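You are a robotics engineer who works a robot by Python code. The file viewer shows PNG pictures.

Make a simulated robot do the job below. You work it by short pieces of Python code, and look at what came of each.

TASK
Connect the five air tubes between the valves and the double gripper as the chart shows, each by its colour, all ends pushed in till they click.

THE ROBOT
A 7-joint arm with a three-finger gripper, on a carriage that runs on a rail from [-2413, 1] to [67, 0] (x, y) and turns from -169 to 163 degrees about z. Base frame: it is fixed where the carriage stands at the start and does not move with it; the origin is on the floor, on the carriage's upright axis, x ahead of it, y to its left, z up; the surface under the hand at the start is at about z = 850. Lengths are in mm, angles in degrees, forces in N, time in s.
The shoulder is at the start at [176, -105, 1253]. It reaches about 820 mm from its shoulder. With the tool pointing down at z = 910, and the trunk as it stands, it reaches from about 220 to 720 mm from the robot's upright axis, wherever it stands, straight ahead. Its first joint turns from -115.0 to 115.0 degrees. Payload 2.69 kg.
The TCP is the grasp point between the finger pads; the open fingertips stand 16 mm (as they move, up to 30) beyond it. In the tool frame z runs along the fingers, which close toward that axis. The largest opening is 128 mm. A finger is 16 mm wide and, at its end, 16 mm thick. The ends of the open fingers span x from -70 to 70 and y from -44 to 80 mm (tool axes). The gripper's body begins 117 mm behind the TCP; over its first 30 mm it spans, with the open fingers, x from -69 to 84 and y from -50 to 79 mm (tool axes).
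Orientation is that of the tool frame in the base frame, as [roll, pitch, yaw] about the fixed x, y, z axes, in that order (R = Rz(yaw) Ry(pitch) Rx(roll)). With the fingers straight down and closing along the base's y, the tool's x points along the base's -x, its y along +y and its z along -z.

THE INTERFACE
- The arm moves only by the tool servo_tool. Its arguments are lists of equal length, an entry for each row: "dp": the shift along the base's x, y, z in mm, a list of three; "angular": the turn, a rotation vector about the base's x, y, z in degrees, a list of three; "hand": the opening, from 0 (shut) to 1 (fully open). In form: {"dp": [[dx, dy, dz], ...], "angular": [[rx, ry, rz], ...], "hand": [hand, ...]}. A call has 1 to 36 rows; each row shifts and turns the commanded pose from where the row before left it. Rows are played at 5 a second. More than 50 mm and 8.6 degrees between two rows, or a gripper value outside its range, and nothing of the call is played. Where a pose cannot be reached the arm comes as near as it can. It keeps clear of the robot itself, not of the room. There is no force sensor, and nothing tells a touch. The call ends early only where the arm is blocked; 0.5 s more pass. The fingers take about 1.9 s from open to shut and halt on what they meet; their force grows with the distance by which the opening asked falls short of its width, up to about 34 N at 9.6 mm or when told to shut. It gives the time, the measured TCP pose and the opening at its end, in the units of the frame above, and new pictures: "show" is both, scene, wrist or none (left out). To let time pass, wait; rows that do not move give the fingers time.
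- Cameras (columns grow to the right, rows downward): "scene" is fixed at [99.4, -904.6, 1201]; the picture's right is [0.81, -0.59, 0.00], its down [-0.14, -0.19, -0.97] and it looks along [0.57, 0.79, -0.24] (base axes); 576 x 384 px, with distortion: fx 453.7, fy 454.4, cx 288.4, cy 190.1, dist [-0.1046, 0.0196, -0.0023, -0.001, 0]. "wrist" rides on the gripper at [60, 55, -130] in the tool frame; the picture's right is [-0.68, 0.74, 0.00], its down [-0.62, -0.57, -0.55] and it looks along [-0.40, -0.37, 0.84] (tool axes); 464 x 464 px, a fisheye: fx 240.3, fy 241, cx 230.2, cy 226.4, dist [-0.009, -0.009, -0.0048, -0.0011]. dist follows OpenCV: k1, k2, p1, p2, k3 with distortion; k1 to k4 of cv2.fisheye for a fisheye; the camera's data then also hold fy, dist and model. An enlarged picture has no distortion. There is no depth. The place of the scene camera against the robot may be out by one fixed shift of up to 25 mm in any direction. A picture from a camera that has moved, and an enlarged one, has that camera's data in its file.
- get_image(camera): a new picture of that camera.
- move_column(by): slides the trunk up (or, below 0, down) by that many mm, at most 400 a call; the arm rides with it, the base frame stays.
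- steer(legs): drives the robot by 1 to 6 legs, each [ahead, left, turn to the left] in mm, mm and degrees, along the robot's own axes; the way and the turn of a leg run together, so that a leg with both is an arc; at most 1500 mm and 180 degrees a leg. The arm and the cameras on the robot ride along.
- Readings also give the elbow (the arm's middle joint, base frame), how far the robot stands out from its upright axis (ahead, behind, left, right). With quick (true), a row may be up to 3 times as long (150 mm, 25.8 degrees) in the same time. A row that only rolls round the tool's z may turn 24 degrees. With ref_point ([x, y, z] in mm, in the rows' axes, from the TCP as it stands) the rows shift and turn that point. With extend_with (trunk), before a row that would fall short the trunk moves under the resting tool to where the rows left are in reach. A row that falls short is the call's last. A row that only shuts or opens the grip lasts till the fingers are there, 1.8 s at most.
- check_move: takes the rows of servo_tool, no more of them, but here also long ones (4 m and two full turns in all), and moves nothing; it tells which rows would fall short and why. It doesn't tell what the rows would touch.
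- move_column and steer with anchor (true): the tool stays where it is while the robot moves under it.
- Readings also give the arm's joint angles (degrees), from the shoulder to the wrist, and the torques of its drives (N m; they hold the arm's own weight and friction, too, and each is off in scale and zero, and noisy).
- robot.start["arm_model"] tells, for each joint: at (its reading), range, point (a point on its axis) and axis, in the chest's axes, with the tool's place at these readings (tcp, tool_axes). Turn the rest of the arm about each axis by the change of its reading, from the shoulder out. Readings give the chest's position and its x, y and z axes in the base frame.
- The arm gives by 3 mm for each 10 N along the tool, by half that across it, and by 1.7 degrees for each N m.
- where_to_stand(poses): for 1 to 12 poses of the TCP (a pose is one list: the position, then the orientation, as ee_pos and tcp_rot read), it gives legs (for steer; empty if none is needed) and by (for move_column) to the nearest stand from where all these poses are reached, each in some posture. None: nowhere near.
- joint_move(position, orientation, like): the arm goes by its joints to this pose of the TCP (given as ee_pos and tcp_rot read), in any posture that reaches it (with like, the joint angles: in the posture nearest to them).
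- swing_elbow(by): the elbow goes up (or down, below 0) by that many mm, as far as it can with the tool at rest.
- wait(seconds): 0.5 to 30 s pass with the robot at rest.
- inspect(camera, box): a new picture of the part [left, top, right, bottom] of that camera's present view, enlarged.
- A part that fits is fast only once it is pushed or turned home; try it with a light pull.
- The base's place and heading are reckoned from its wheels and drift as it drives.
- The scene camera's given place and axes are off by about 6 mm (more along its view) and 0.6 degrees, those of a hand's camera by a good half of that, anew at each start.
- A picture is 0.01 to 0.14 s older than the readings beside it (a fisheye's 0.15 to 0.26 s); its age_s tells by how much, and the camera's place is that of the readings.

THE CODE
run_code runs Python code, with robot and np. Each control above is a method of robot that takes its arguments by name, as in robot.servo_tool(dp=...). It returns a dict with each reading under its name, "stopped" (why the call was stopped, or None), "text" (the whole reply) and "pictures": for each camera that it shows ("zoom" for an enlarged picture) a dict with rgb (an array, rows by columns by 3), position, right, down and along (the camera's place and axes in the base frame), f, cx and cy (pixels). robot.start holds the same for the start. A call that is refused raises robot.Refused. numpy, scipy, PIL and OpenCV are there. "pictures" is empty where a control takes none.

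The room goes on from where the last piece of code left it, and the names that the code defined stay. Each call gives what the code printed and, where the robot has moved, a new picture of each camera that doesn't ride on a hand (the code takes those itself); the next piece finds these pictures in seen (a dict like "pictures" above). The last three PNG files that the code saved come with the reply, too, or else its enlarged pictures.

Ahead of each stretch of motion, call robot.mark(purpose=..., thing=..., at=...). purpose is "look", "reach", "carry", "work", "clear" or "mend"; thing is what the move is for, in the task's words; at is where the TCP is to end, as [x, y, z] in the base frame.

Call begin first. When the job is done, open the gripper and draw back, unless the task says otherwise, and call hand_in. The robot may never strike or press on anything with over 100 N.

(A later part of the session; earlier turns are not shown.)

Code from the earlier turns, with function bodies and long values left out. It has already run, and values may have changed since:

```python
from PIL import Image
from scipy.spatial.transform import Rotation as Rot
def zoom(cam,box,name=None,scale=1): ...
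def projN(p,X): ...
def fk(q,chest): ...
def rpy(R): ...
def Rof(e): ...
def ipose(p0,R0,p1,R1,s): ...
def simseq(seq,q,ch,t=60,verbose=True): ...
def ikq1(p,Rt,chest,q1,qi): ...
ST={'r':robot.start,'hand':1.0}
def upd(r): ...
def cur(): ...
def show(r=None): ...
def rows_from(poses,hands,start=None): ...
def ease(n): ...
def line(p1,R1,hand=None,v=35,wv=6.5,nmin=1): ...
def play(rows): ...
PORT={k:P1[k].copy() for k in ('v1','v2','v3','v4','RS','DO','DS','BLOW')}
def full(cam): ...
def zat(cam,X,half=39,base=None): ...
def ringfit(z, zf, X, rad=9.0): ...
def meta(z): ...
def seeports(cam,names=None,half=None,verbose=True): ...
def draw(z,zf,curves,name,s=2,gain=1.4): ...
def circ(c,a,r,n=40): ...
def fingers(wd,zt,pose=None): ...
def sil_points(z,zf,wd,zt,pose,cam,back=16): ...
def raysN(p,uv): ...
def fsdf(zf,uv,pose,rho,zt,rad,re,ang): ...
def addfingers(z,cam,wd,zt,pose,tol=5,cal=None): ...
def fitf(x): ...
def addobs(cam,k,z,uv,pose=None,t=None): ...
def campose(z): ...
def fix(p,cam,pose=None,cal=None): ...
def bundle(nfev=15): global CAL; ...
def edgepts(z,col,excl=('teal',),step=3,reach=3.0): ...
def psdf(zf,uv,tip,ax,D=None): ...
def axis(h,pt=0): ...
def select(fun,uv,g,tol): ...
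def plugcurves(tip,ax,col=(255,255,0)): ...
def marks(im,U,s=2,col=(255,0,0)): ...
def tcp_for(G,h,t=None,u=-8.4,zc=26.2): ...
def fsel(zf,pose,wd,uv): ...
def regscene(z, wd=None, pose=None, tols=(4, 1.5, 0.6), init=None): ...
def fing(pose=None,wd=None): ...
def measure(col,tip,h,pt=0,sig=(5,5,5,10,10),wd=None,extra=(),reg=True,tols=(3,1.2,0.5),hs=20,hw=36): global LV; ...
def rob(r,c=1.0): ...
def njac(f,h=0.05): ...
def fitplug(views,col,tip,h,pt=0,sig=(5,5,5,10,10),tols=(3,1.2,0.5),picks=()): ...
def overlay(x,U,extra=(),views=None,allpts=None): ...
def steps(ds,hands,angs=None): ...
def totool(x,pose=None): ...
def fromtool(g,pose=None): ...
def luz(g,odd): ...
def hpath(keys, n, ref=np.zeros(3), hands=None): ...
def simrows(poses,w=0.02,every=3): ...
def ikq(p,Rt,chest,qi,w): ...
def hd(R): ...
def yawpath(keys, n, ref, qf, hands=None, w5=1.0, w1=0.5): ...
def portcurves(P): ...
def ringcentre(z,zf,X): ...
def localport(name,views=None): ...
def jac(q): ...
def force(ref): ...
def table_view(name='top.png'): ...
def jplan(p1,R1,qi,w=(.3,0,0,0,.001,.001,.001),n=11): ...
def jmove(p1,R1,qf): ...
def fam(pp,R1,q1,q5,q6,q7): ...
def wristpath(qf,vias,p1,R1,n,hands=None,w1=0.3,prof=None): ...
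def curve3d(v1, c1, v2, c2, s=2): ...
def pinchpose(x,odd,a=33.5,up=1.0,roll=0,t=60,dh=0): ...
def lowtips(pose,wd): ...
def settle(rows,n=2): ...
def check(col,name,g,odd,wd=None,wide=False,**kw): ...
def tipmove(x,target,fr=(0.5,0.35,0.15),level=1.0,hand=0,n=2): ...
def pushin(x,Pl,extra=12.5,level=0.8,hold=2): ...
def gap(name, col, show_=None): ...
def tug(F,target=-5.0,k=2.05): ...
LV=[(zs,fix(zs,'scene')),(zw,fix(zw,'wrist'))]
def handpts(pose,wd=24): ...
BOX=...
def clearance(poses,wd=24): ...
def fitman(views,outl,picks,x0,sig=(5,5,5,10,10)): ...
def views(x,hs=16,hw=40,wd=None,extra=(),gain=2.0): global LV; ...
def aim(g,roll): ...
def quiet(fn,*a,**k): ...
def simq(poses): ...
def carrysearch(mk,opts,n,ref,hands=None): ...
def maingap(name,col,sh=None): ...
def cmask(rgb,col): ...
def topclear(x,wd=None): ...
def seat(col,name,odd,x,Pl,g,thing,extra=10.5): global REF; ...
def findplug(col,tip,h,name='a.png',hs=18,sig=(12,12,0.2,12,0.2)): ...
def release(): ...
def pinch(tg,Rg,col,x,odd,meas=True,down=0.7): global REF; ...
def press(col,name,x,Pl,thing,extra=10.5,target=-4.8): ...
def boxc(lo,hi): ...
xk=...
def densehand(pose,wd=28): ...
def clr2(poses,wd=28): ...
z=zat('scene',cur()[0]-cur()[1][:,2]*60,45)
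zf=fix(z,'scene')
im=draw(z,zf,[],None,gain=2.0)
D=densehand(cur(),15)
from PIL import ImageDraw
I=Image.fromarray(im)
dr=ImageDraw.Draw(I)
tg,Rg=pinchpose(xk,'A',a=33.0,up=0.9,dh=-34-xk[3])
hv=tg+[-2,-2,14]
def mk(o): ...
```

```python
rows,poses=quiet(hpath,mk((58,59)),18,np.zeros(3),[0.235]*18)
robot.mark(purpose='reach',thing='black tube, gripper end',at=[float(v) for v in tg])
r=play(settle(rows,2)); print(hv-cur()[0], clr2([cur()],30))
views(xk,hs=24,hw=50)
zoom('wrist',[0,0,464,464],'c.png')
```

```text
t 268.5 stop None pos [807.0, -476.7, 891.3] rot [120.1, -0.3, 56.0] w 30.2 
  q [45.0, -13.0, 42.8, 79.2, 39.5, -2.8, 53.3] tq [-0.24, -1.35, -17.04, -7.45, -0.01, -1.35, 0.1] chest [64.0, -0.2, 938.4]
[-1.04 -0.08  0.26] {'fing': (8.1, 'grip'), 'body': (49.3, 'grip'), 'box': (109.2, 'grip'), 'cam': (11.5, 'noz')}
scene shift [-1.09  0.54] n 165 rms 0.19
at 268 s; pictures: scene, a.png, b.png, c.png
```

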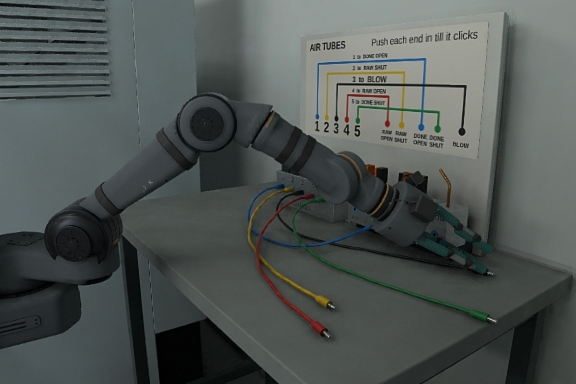

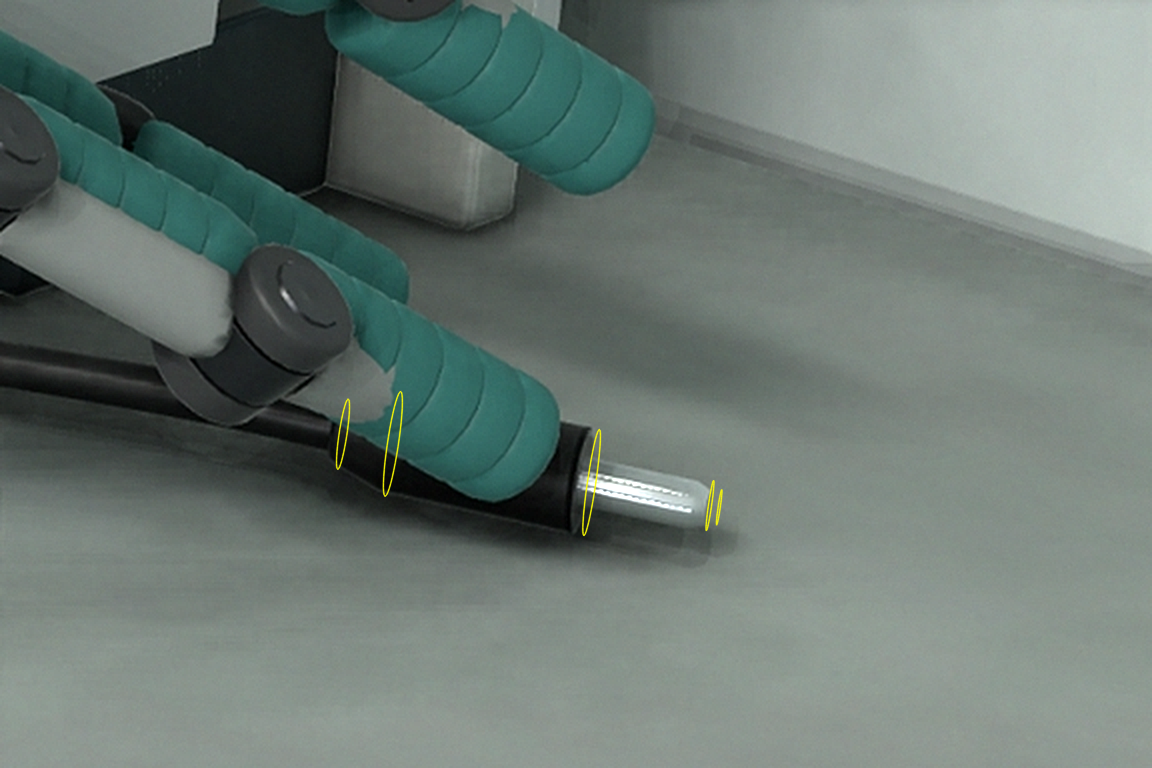

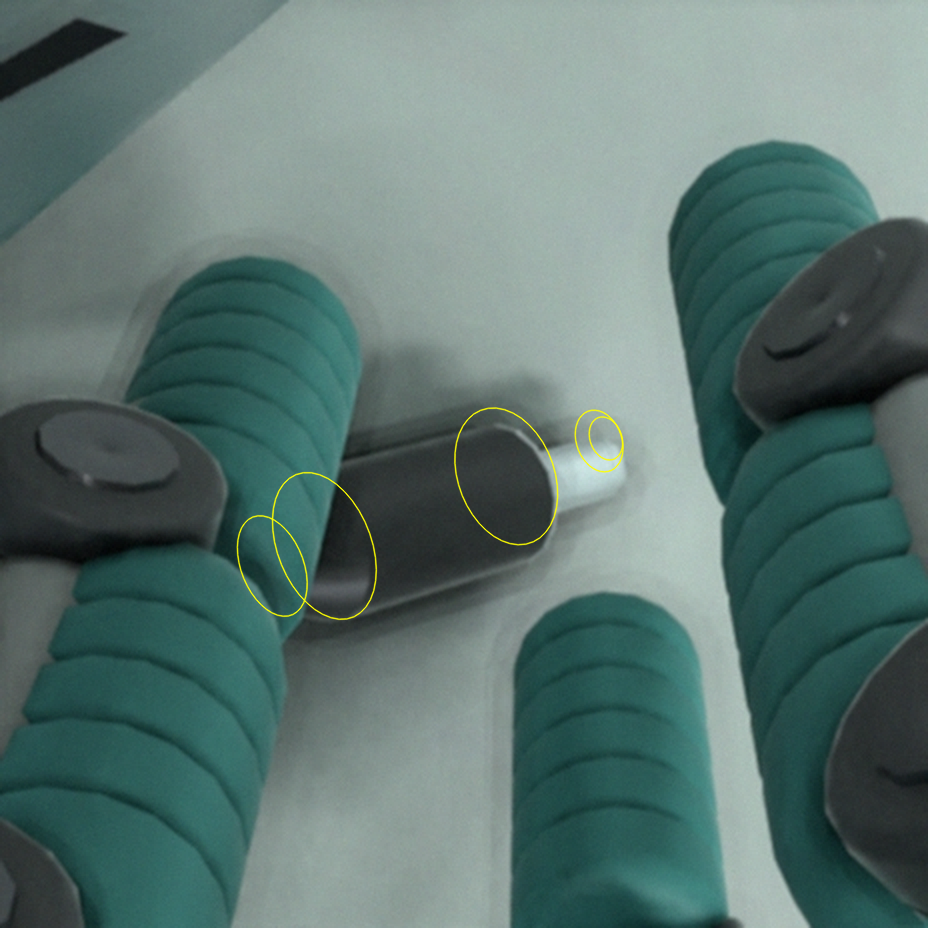

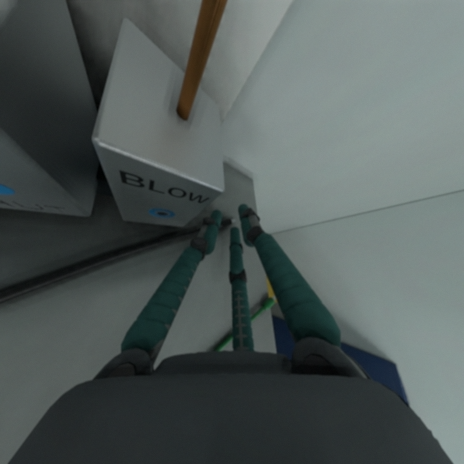

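```python
x,U=fitman(LV,[[(565,422),(585,426),(420,503),(480,515),(540,526),(565,530)],[(350,458),(420,442),(490,425),(520,433),(545,463),(555,510),(545,545),(520,565),(450,587),(380,608)]],[(0,0,(711,505)),(0,14,(580,479))],xk,sig=(5,5,1,10,0.5))
overlay(x,U)
tg,Rg=pinchpose(x,'A',a=33.0,up=0.9,dh=-34-x[3]); print('to go',tg-cur()[0],clr2([(tg,Rg)],30), lowtips((tg,Rg),30).round(1), lowtips((tg,Rg),22).round(1))
```

```text
plug [ 834.35 -515.45  857.46  -69.65    0.72] sd [0.18 0.13 0.14 0.47 0.37] rms 0.69
to go [  0.38   2.64 -12.91] {'fing': (5.7, 'grip'), 'body': (46.6, 'grip'), 'box': (103.5, 'grip'), 'cam': (11.0, 'noz')} [[ 835.8 -493.2  885.3  878. ]
 [ 832.6 -466.9  855.3  848. ]
 [ 810.2 -500.1  855.3  848. ]] [[ 834.1 -492.1  881.8  874.5]
 [ 831.5 -470.4  857.   849.7]
 [ 813.  -497.8  857.   849.7]]
at 268 s; pictures: a.png, b.png
```

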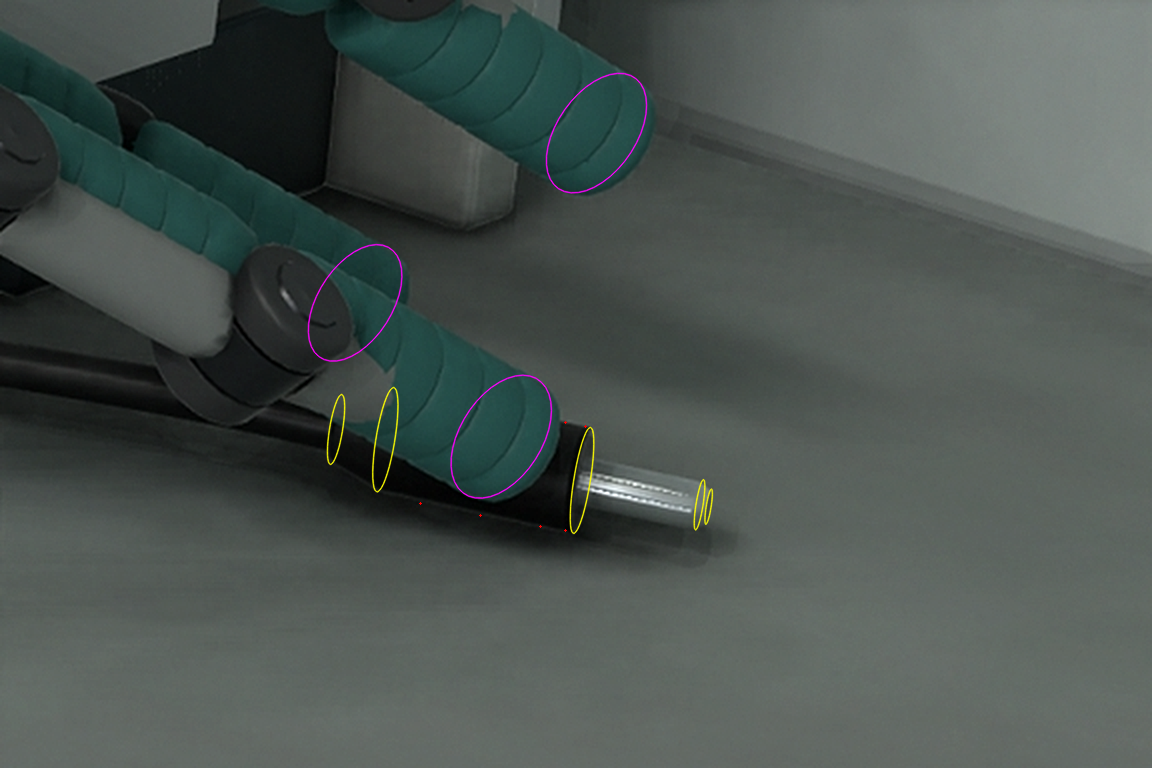

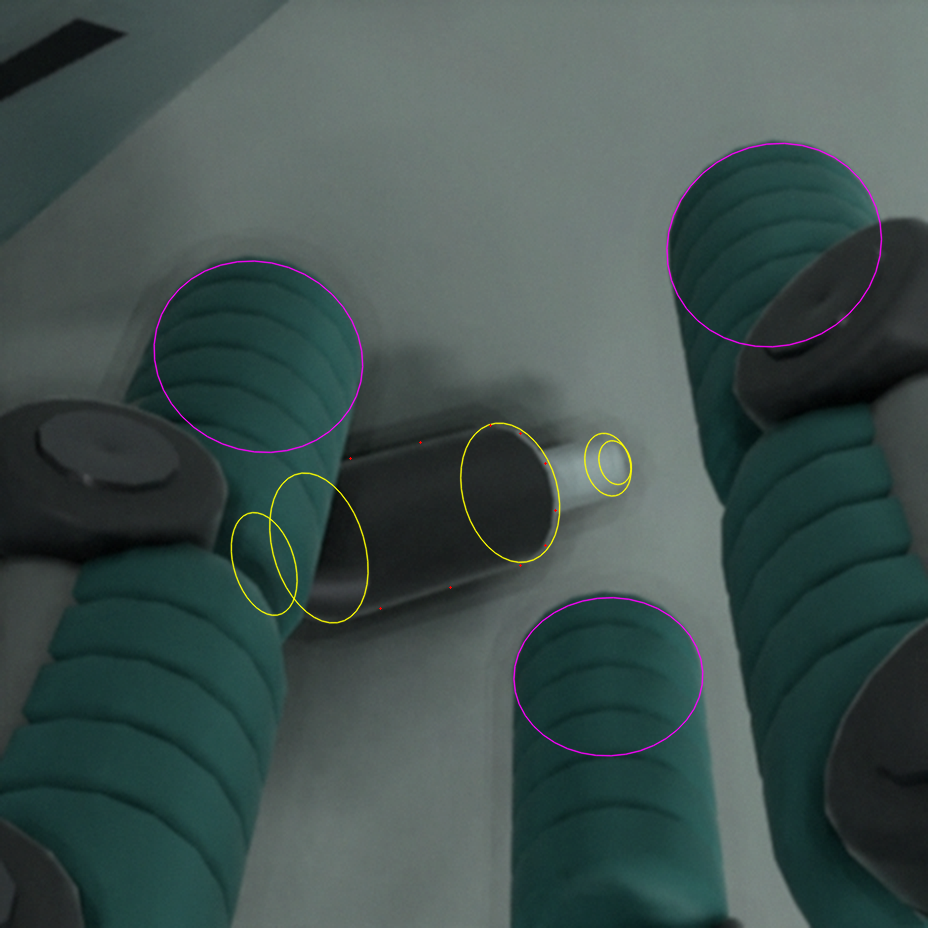

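```python
tg,Rg=pinchpose(x,'A',a=32.0,up=0.6,dh=-35-x[3]); p,R=cur()
Gl=np.array([0,-8.0,26.2]); G0=p+R@Gl; G1=tg+Rg@Gl; lft=np.array([np.sin(np.radians(60)),np.cos(np.radians(60)),0])
d=G1-G0; sh=-5*lft; z3=[0,0,0]; w=np.degrees(Rot.from_matrix(Rg@R.T).as_rotvec())
R2=Rot.from_euler('z',-7,degrees=True).as_matrix()@Rg; print(d,w,clr2([(tg,Rg)],30),clr2([(G1+sh-R2@Gl,R2)],24))
rows=settle(steps([[.6*d[0],.6*d[1],d[2]*.43],[.4*d[0],.4*d[1],d[2]*.43],[sh[0]*.4,sh[1]*.4,d[2]*.07],[sh[0]*.6,sh[1]*.6,d[2]*.07-0.8],z3,z3],[0.235,0.235,26/128,22/128,22/128,0],[w*.6,w*.4,[0,0,-2],[0,0,-5],z3,z3]),2)
rows['ref_point']=[float(v) for v in G0-p]; REF=dict(ST['r'])
play(rows); force(REF)
y=fromtool((np.array([-2,7.6,56.5]),np.array([-0.1,.495,.863]))); print(y); views(y,hs=20,hw=40,wd=ST['r']['gripper_width']-0.7)
```

```text
[  0.7    1.6  -13.18] [-0.3   0.09 -1.  ] {'fing': (5.5, 'grip'), 'body': (44.5, 'grip'), 'box': (102.5, 'grip'), 'cam': (8.7, 'noz')} {'fing': (6.3, 'grip'), 'body': (36.5, 'grip'), 'box': (99.4, 'grip'), 'cam': (0.0, 'noz')}
t 275.2 stop None pos [804.1, -474.8, 878.7] rot [119.8, 0.3, 48.4] w 14.9 
  q [23.8, 11.3, 43.9, 80.5, 55.4, -8.5, 42.0] tq [-0.16, -0.46, -15.09, -5.6, -0.08, -0.75, 0.04] chest [63.7, 0.1, 938.4]
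push force (N) [-2.7  1.4 -2.4]
[ 842.19 -511.44  857.23  -47.34    0.07]
scene shift [-1.37 -0.63] n 181 rms 0.28
at 275 s; pictures: scene, a.png, b.png
```

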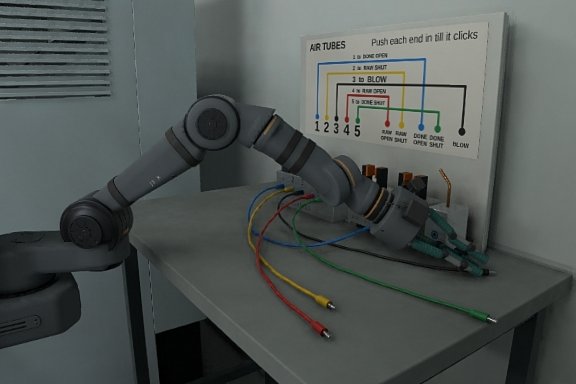

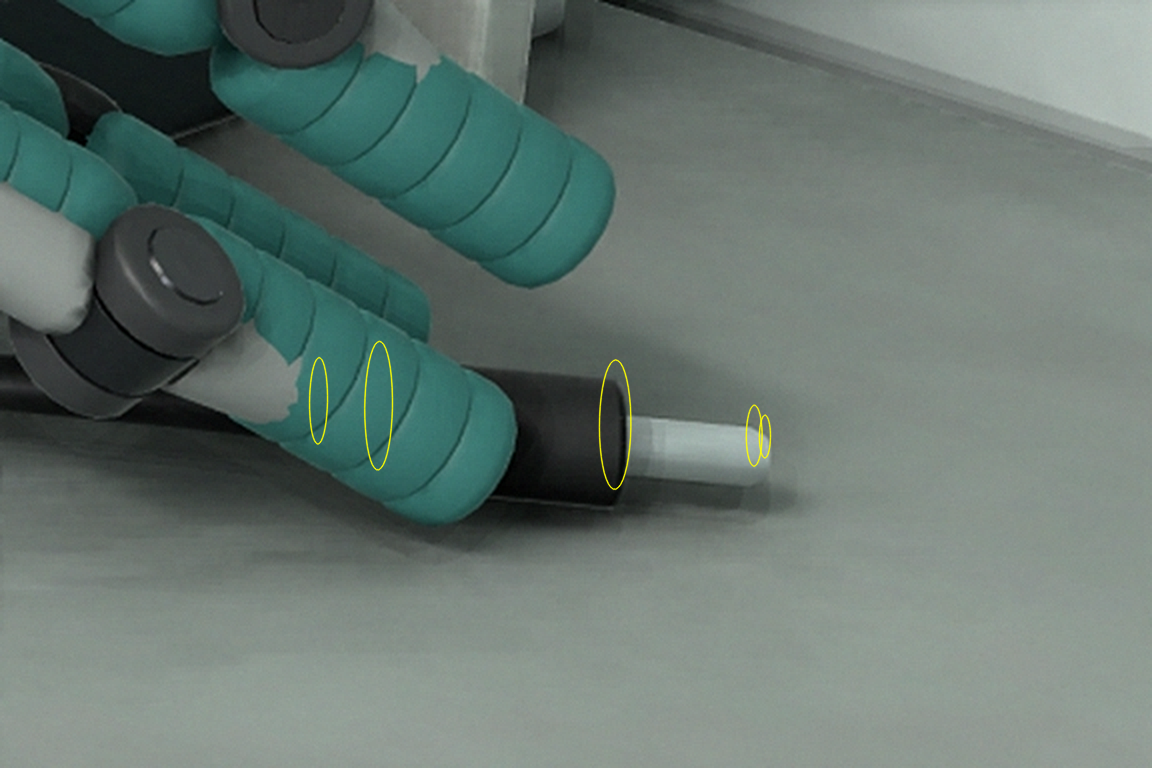

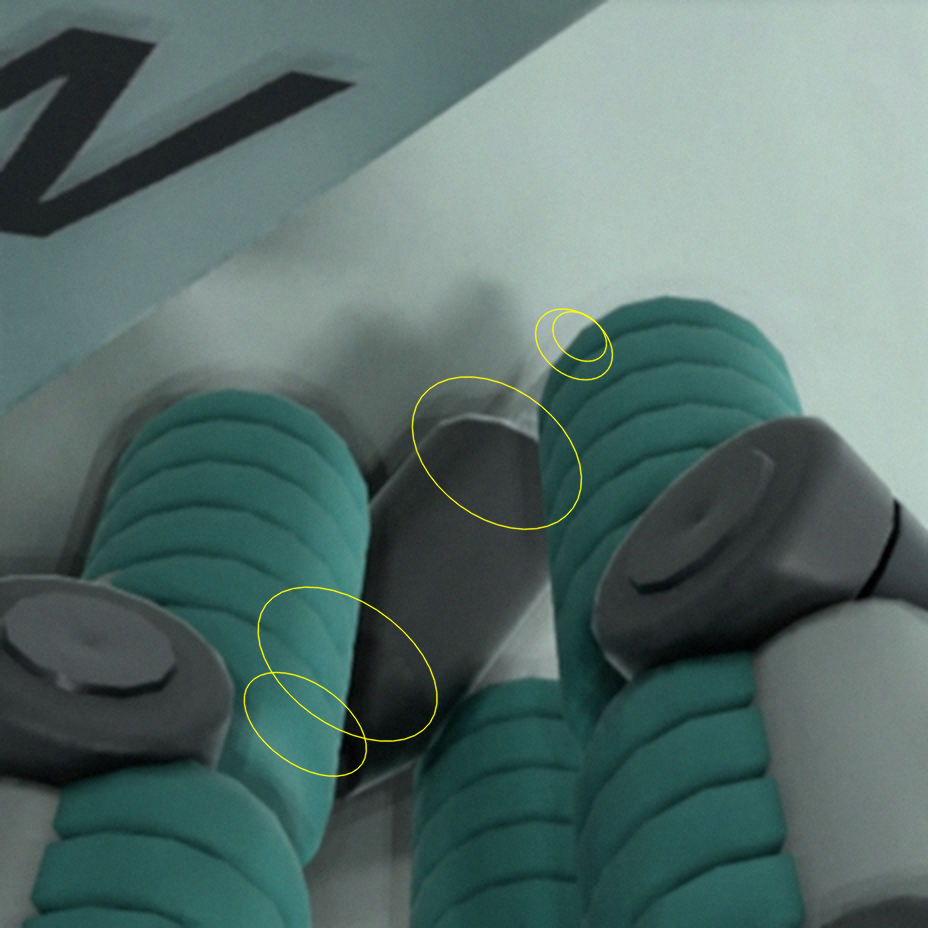

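```python
x,U=fitman(LV,[[(490,368),(550,374),(610,379),(500,497),(560,503),(610,507),(627,440)],[(375,495),(410,455),(440,422),(475,415),(510,425),(535,440),(548,585),(510,635),(470,685)]],[(0,0,(770,457))],y,sig=(5,5,5,10,10))
overlay(x,U); g=totool(x); luz(g,'A'); print(topclear(x))
h1,t1=aim(g,0); print(h1,t1); P=PORT['BLOW']; print(P)
def mk(o):
    tm=o
    return [([822,-512,880],-39,60,0),([790,-478,903],-27,tm,0),([778,-425,908],-8+h1/2,(tm+t1)/2,0),([785,-400,906],h1-1,t1,0),(P-[12,0,-1],h1,t1,0)]
rows,poses=carrysearch(mk,[64,60,56,52],15,g[0],[0]*15); Q,em,marg,step=simq(poses); print(np.round(Q[::2])); print([clr2([ps],15) for ps in poses[:5]],clr2(poses,15))
print(np.round([ps[0]+ps[1]@g[0] for ps in poses]))
```

```text
plug [ 839.65 -513.16  856.19  -50.22    0.49] sd [0.18 0.19 0.23 0.64 0.64] rms 0.56
in hand (l,u,z): tip [-4.97  6.32 56.37] yaw -8.6 angle to fingers 30.3 at a=33.5 [  0.06 -10.37  27.76]
3.0
8.625309493374301 59.74939670055305
[ 807.56 -395.83  904.79]
64 [ 52.  -4.  35.  88. -84. -54. 172.] err 11.9 margin 0 step 45 every row is in reach
60 [ 98. -63.  54.  46.  43.  52.   3.] err 0.0 margin 44 step 15 every row is in reach
56 [ 85. -48.  46.  64.  53.  50.  -9.] err 0.0 margin 48 step 12 every row is in reach
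52 [ 63. -20.  38.  79.  59.  53. -23.] err 0.0 margin 46 step 13 every row is in reach
best 56 {'valve': 248.9, 'sol': 259.6, 'grip': 20.8, 'jaws': 31.2, 'noz': 9.1, 'panel': 61.7, 'table': 12.4} max 5.1
[[ 24.  11.  44.  80.  55.  -8.  42.]
 [ 32.   3.  39.  86.  48.  -7.  48.]
 [ 44. -10.  33.  89.  43.  -2.  49.]
 [ 57. -24.  30.  89.  43.   8.  40.]
 [ 76. -45.  33.  83.  52.  16.  23.]
 [ 85. -52.  37.  77.  57.  28.   7.]
 [ 88. -52.  41.  71.  56.  40.  -5.]
 [ 87. -50.  44.  66.  54.  48. -10.]]
[{'fing': (15.6, 'grip'), 'body': (47.0, 'grip'), 'box': (109.9, 'grip'), 'cam': (9.1, 'noz')}, {'fing': (22.1, 'grip'), 'body': (59.6, 'grip'), 'box': (122.4, 'grip'), 'cam': (19.9, 'noz')}, {'fing': (28.5, 'grip'), 'body': (74.5, 'grip'), 'box': (135.3, 'grip'), 'cam': (32.7, 'noz')}, {'fing': (36.3, 'grip'), 'body': (91.8, 'noz'), 'box': (144.7, 'noz'), 'cam': (48.3, 'noz')}, {'fing': (37.8, 'grip'), 'body': (106.0, 'noz'), 'box': (152.3, 'noz'), 'cam': (65.1, 'noz')}] {'fing': (15.6, 'grip'), 'body': (47.0, 'grip'), 'box': (109.9, 'grip'), 'cam': (9.1, 'noz')}
[[ 833. -513.  866.]
 [ 825. -512.  876.]
 [ 817. -510.  885.]
 [ 807. -502.  893.]
 [ 797. -490.  899.]
 [ 790. -478.  903.]
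 [ 786. -467.  905.]
 [ 783. -456.  906.]
 [ 780. -444.  907.]
 [ 778. -433.  908.]
 [ 778. -423.  908.]
 [ 779. -414.  907.]
 [ 782. -406.  906.]
 [ 785. -400.  906.]
 [ 796. -396.  906.]]
at 281 s; pictures: scene, a.png, b.png
```

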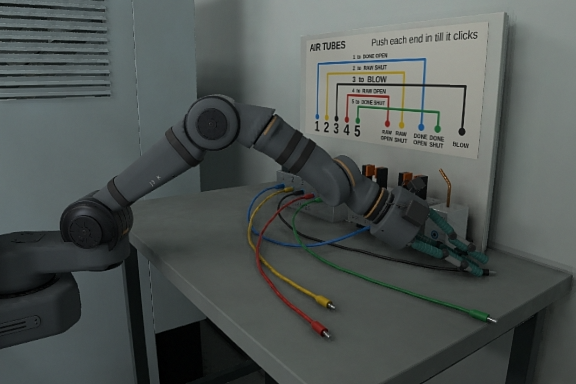

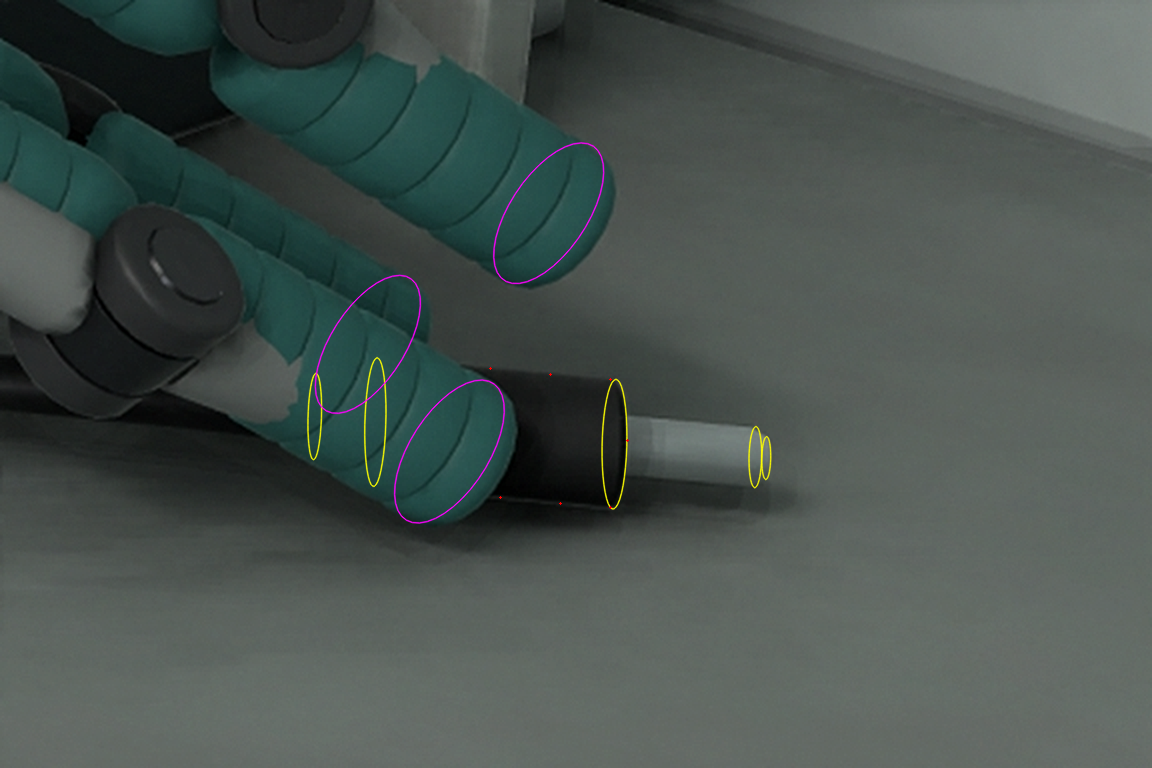

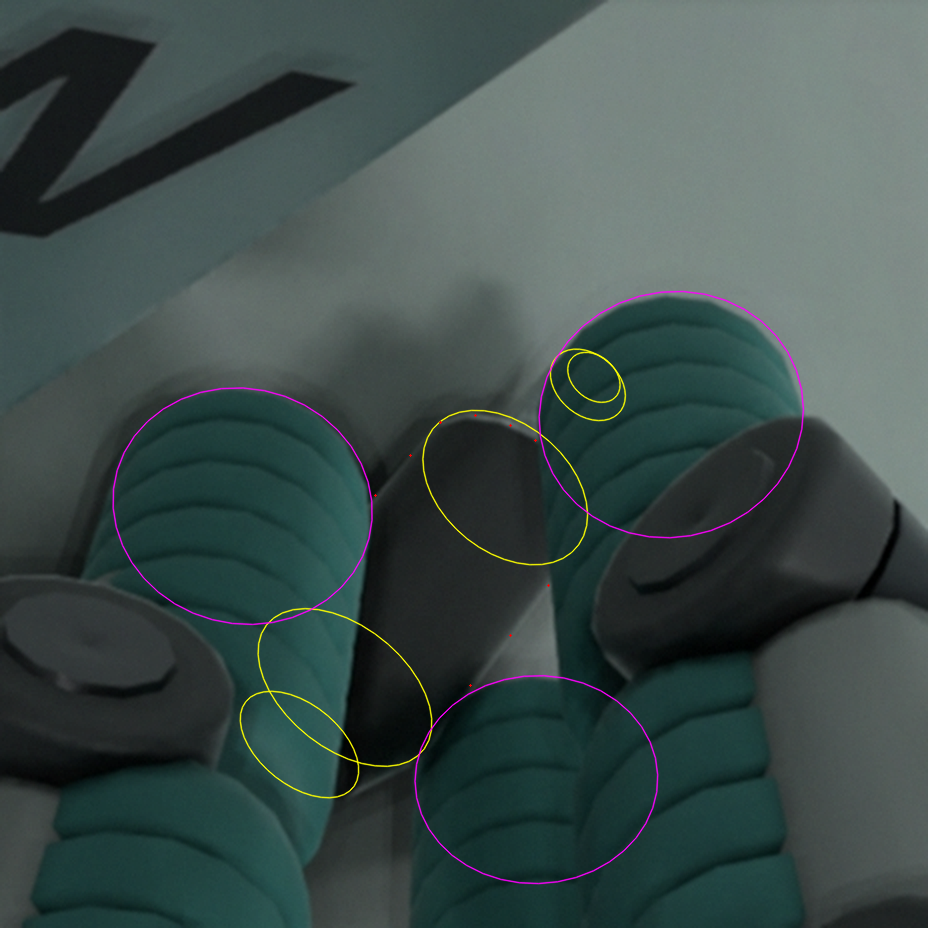

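```python
rows,poses=quiet(hpath,mk(52),14,g[0],[0]*14); print(np.linalg.norm(rows['angular'],axis=1).max(), clr2(poses,15))
robot.mark(purpose='carry',thing='black tube, gripper end to BLOW',at=[float(v) for v in poses[-1][0]])
r=play(settle(rows,2))
x,g,Pl=check('blk','BLOW',g,'A',wide=True)
```

```text
5.683869559382106 {'fing': (16.3, 'grip'), 'body': (48.2, 'grip'), 'box': (111.2, 'grip'), 'cam': (10.2, 'noz')}
t 284.3 stop None pos [743.5, -399.6, 926.9] rot [120.4, -0.1, 98.4] w 14.9 
  q [62.0, -18.0, 38.0, 79.2, 58.9, 53.2, -23.7] tq [-0.45, -1.21, -15.83, -6.55, 1.36, 0.73, 0.0] chest [63.7, -0.2, 938.4]
scene shift [-1.26 -0.26] n 164 rms 0.21
plug [ 796.29 -397.76  903.27   -2.43    2.42] sd [0.7  0.42 1.25 0.87 1.82] n [6, 40] rms 0.15
in hand (l,u,z): tip [-5.93  6.19 57.23] yaw -10.8 angle to fingers 32.9 at a=33.5 [  0.35 -11.68  29.6 ]
  ring [ 0.    1.35 -0.51] 85 8.76
  ring [ 0.   -1.7  -1.67] 55 8.88
port BLOW [ 804.64 -396.69  905.55] miss [0.11, 0.1]
tip-port [-8.35 -1.07 -2.28] heading, pitch [-2.43  2.42]
at 284 s; pictures: scene, a.png, b.png
```

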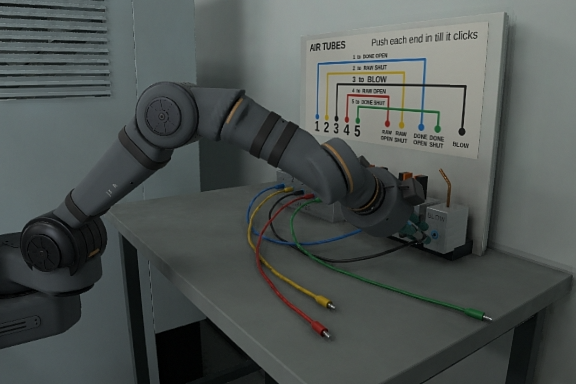

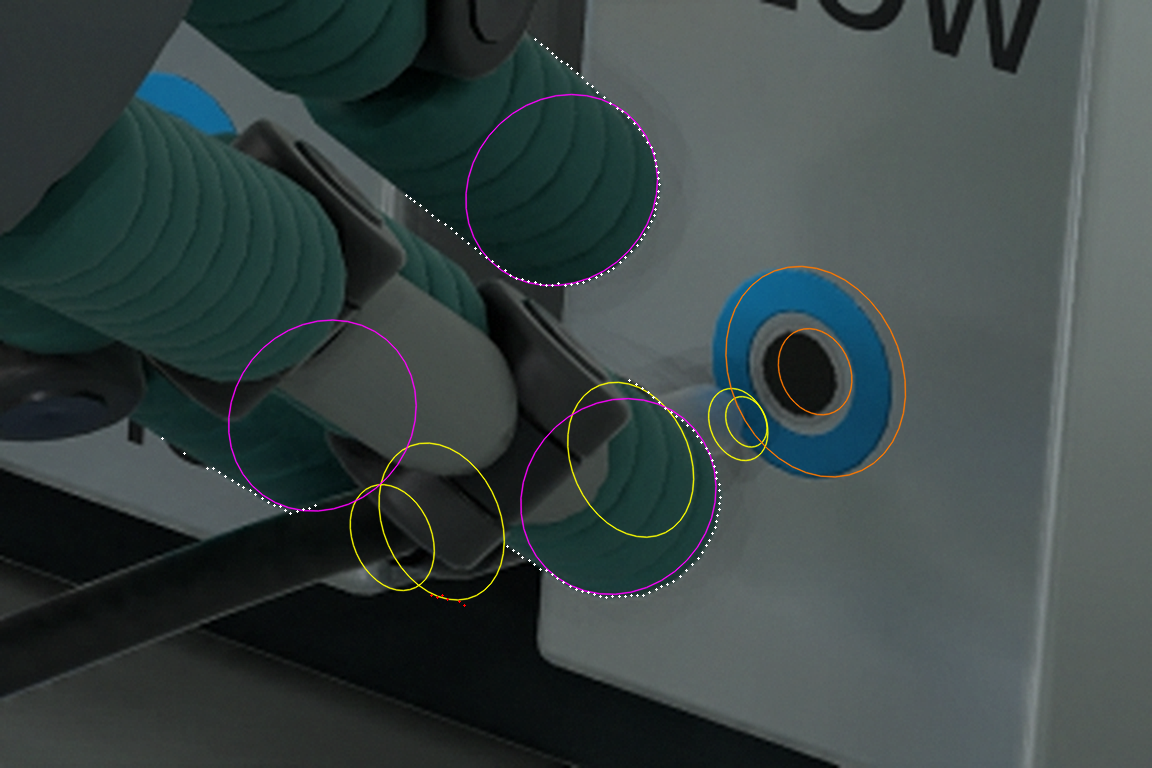

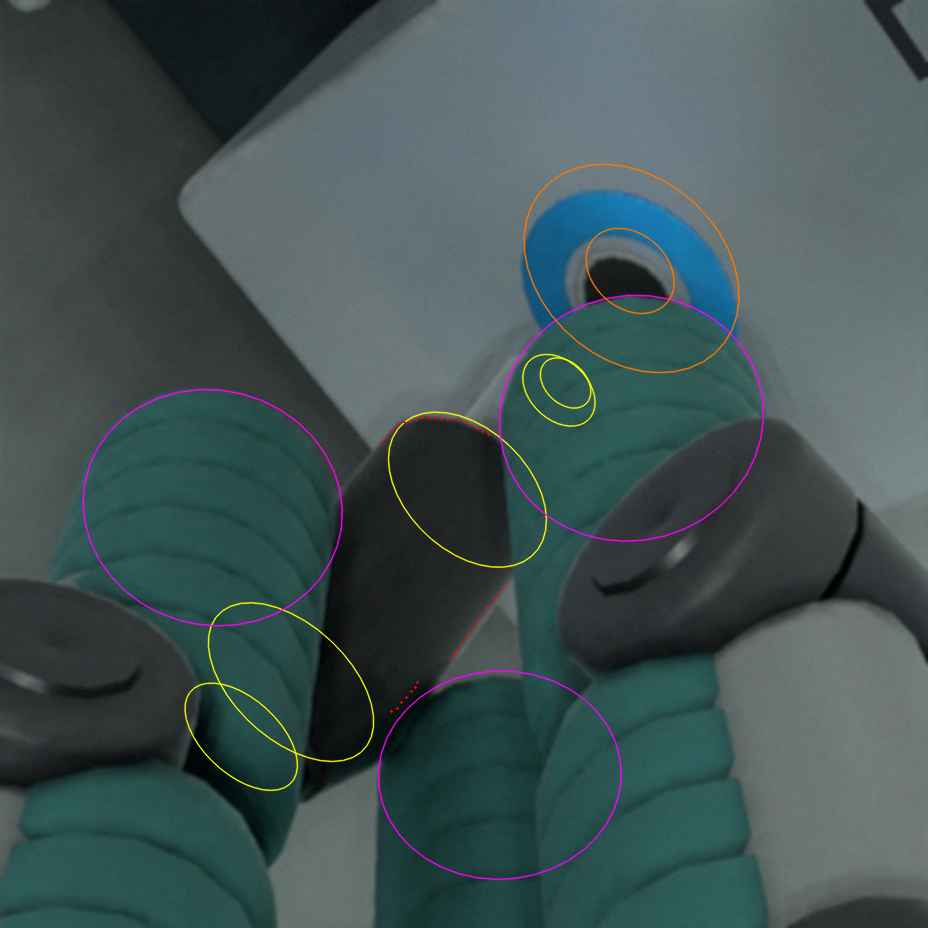

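```python
a0=np.array([np.sin(np.radians(-8.6)),np.cos(np.radians(8.6))*np.sin(np.radians(30.3)),np.cos(np.radians(8.6))*np.cos(np.radians(30.3))])
g0=(np.array([-4.97,6.32,56.37]),a0); y=fromtool(g0); print(y, y[:3]-Pl)
views(y,hs=14,hw=30,wd=14.2,extra=portcurves(Pl),gain=2.6)
```

```text
[ 795.48 -396.91  903.82   -0.2    -0.11] [-9.15 -0.22 -1.73]
scene shift [-1.11  0.03] n 184 rms 0.19
at 286 s; pictures: a.png, b.png
```

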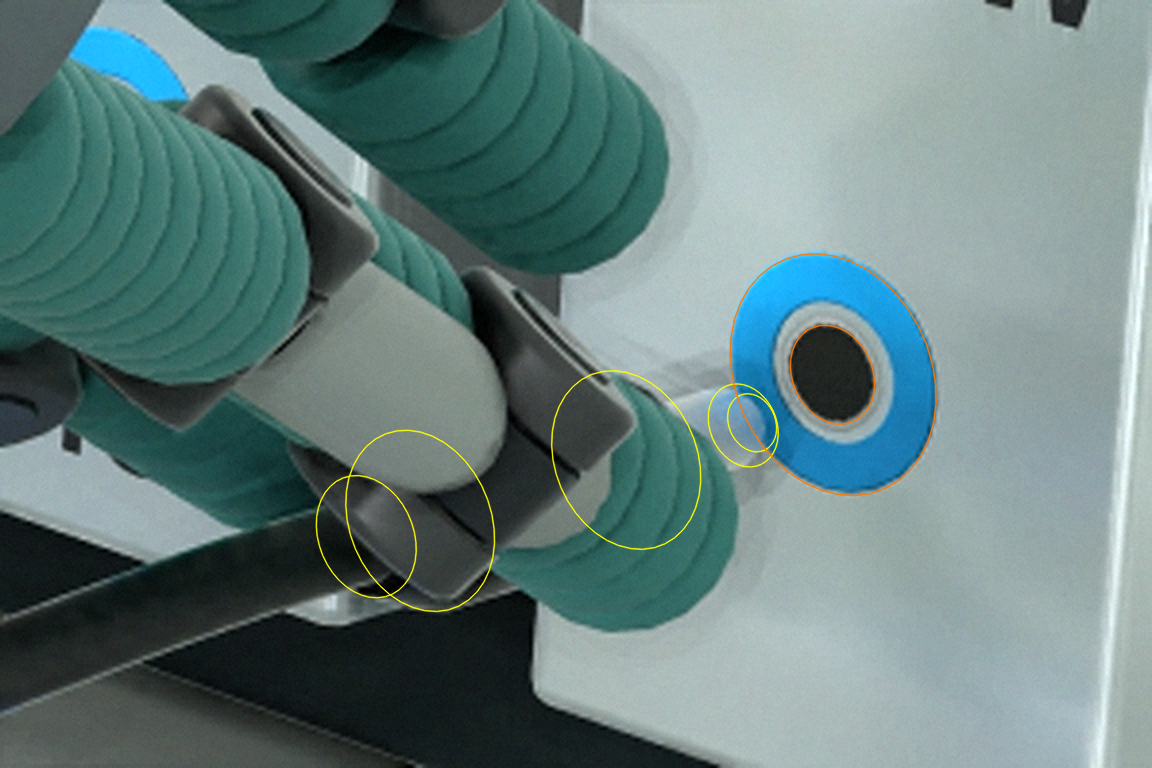

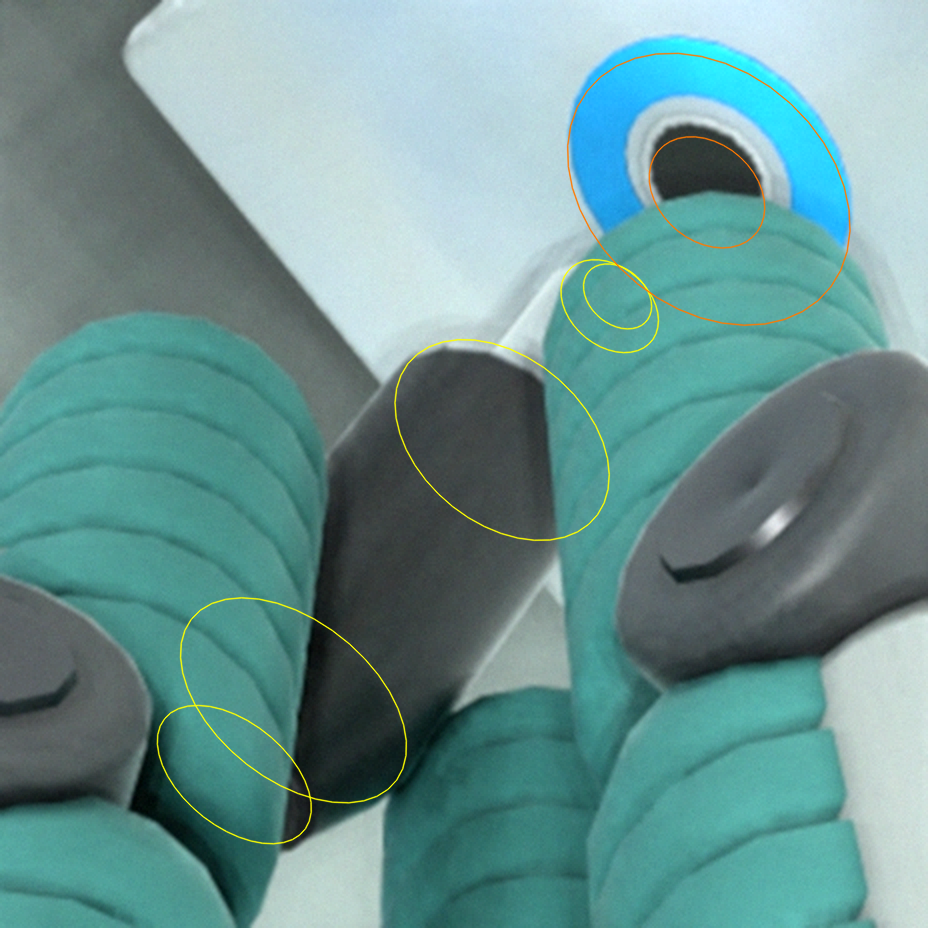

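```python
x,U=fitman(LV,[[(640,381),(660,392),(470,603),(495,595),(515,588),(700,394),(720,388),(750,468)],[(340,435),(375,392),(405,360),(445,348),(490,352),(530,370),(550,565),(510,620),(470,680),(340,826)]],[],y,sig=(.6,.6,.6,1,1))
overlay(x,U); g=totool(x); luz(g,'A'); Pl=localport('BLOW'); print(x[:3]-Pl,topclear(x))
```

```text
plug [ 795.99 -396.67  903.3     0.53   -1.2 ] sd [0.2  0.19 0.36 0.45 0.67] rms 3.2
in hand (l,u,z): tip [-4.81  6.14 57.09] yaw -7.9 angle to fingers 29.2 at a=33.5 [ -0.22 -10.05  28.13]
  ring [ 0.    1.21 -0.21] 84 8.76
  ring [ 0.   -0.85 -0.95] 59 8.85
port BLOW [ 805.58 -396.12  905.46] miss [0.09, 0.08]
[-9.59 -0.55 -2.16] 4.0
at 286 s; pictures: a.png, b.png
```

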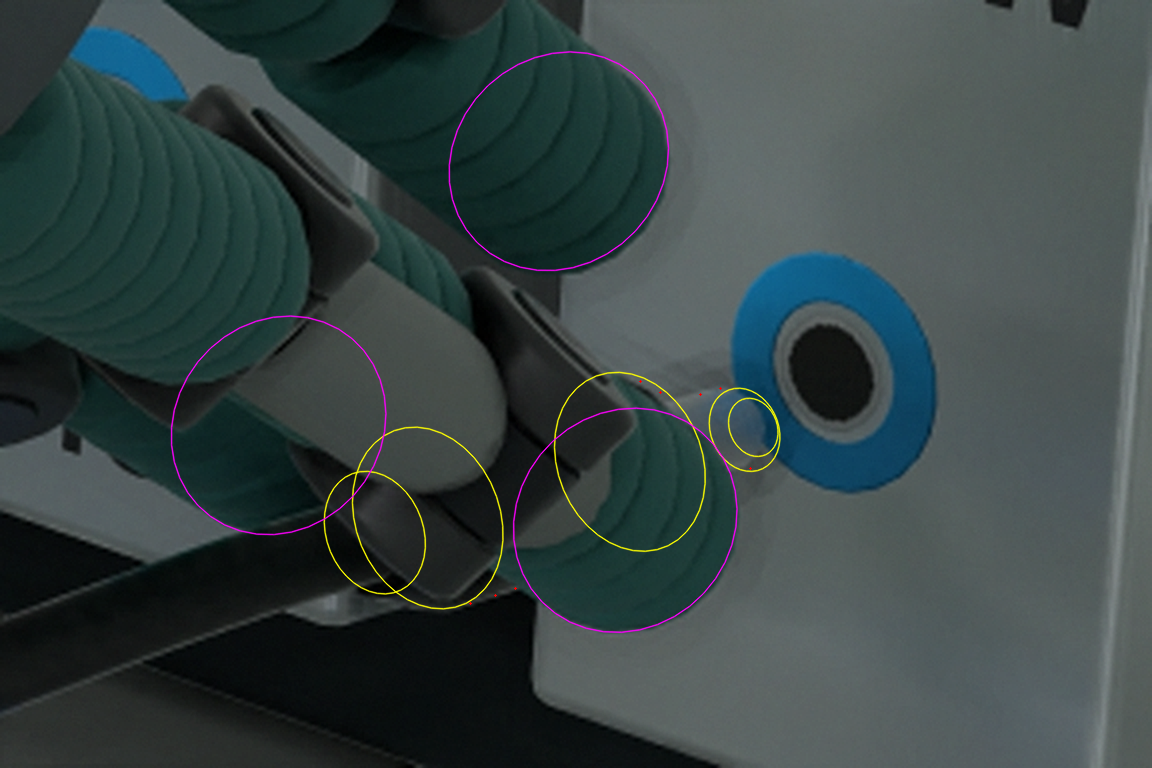

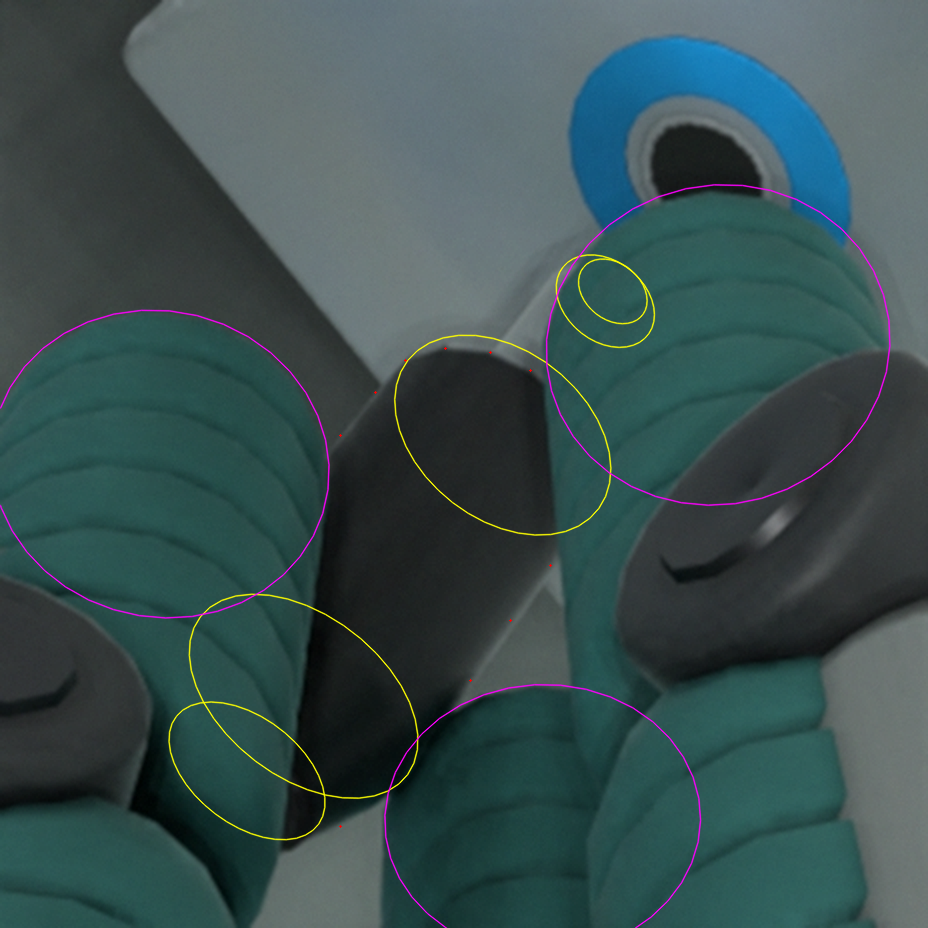

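```python
g=(0.65*g0[0]+0.35*g[0],0.65*g0[1]+0.35*g[1]); g=(g[0],g[1]/np.linalg.norm(g[1])); x=fromtool(g); print(x)
tipmove(x,Pl-[2.5,0,0],n=3); REF=dict(ST['r'])
x=fromtool(g); views(x,hs=14,hw=30,wd=14.2,extra=portcurves(Pl),gain=2.6); Pl=localport('BLOW'); print(x,x[:3]-Pl,topclear(x))
```

```text
[ 795.66 -396.82  903.64    0.06   -0.49]
t 289.7 stop None pos [751.4, -398.1, 928.3] rot [120.0, -0.2, 98.5] w 14.9 
  q [61.4, -17.8, 38.7, 77.9, 58.9, 53.2, -23.0] tq [-0.5, -0.98, -16.19, -6.41, 1.36, 0.64, 0.01] chest [63.9, -0.1, 938.4]
scene shift [-1.32  0.68] n 185 rms 0.23
  ring [0.   1.57 0.32] 72 8.77
  ring [0.   0.71 0.03] 42 8.82
port BLOW [ 806.76 -394.88  905.49] miss [0.05, 0.05]
[ 803.71 -395.17  905.39    0.16   -0.11] [-3.05 -0.29 -0.1 ] 3.33
at 290 s; pictures: scene, a.png, b.png
```

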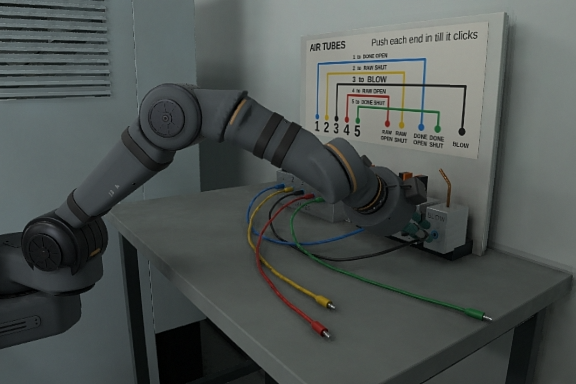

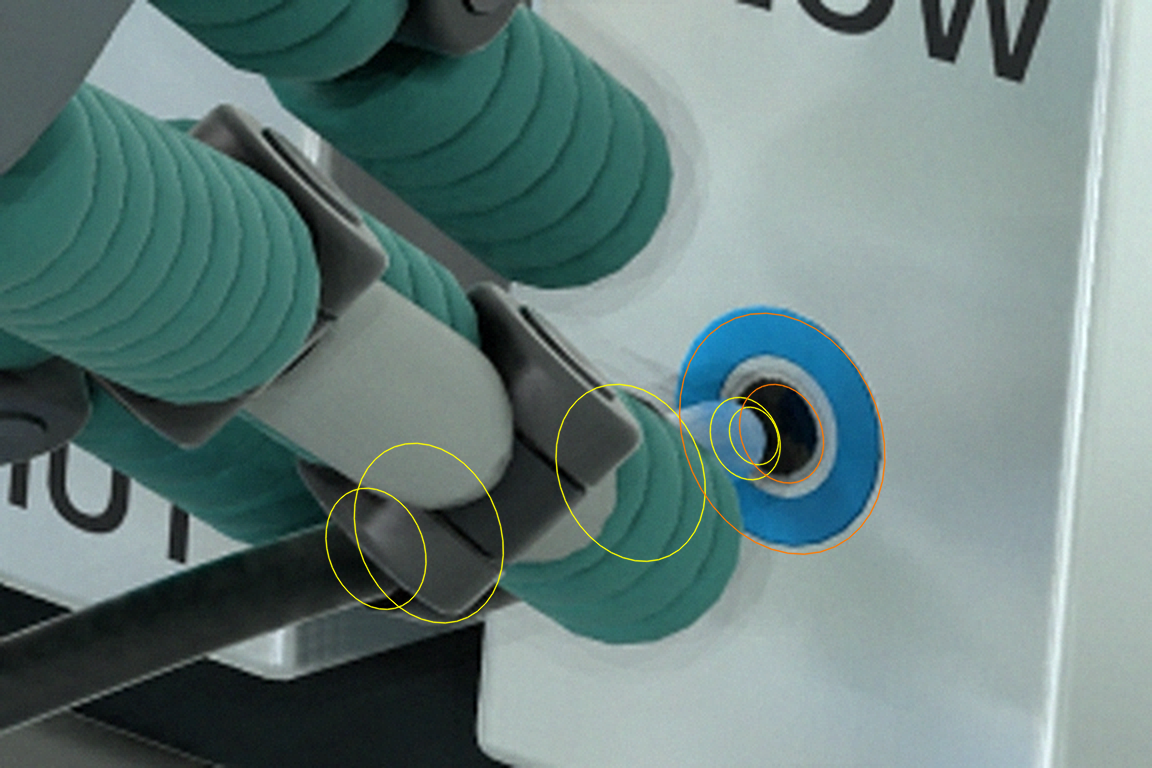

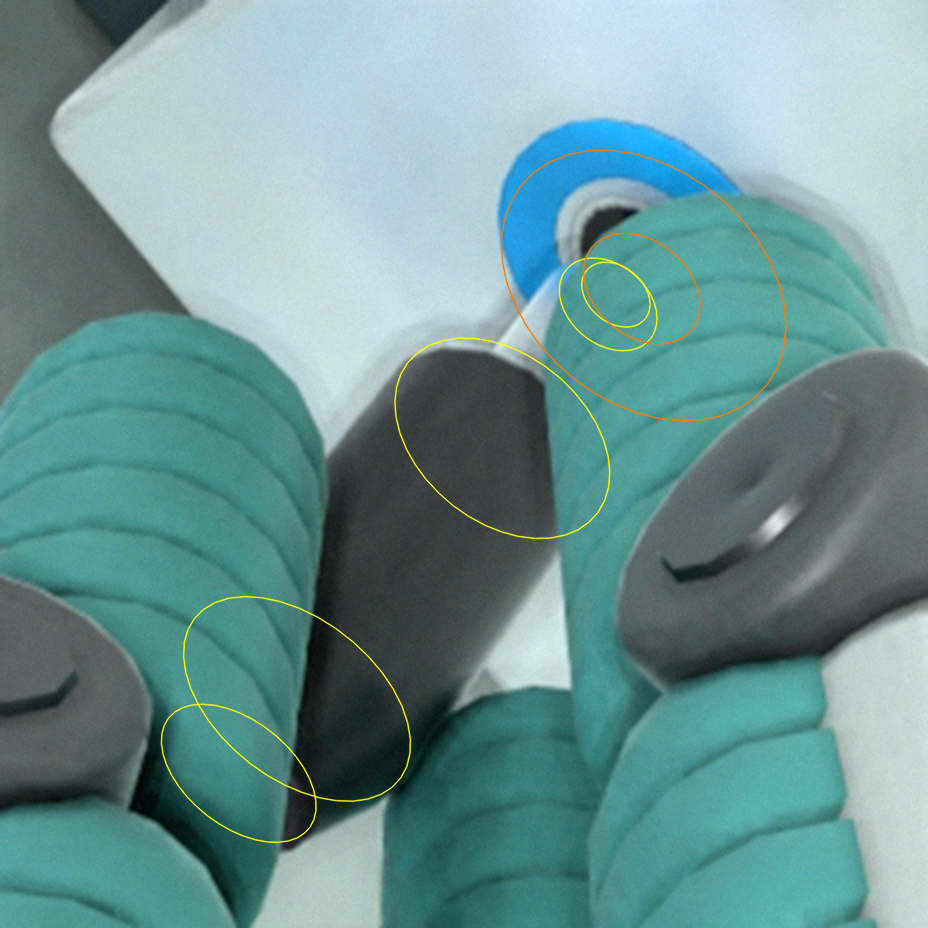

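```python
robot.mark(purpose='work',thing='black tube into BLOW',at=[float(v) for v in cur()[0]+[17,0,0]])
pushin(x,Pl,10.5,level=0.5,hold=3); F=force(REF); y=fromtool(g); print('tip depth by hand pose',y[:3]-Pl, gap('BLOW','blk'))
views(np.r_[Pl+[14,0,0],0,0],hs=14,hw=30,wd=14.2,extra=portcurves(Pl),gain=2.6)
```

```text
t 292.0 stop None pos [765.9, -401.8, 928.8] rot [121.1, -0.4, 98.5] w 14.5 
  q [58.4, -15.2, 41.8, 70.8, 53.3, 54.4, -16.5] tq [-8.09, -5.54, -17.01, -11.27, 4.14, -0.45, -0.03] chest [61.5, -0.2, 939.0]
push force (N) [25.5 -3.9 -0.6]
tip depth by hand pose [10.99 -3.97 -0.61] [(-0.77, 0.41), (-0.07, 1.37), (1.78, 1.21)]
scene shift [-0.89 -0.47] n 180 rms 0.16
at 292 s; pictures: scene, a.png, b.png
```

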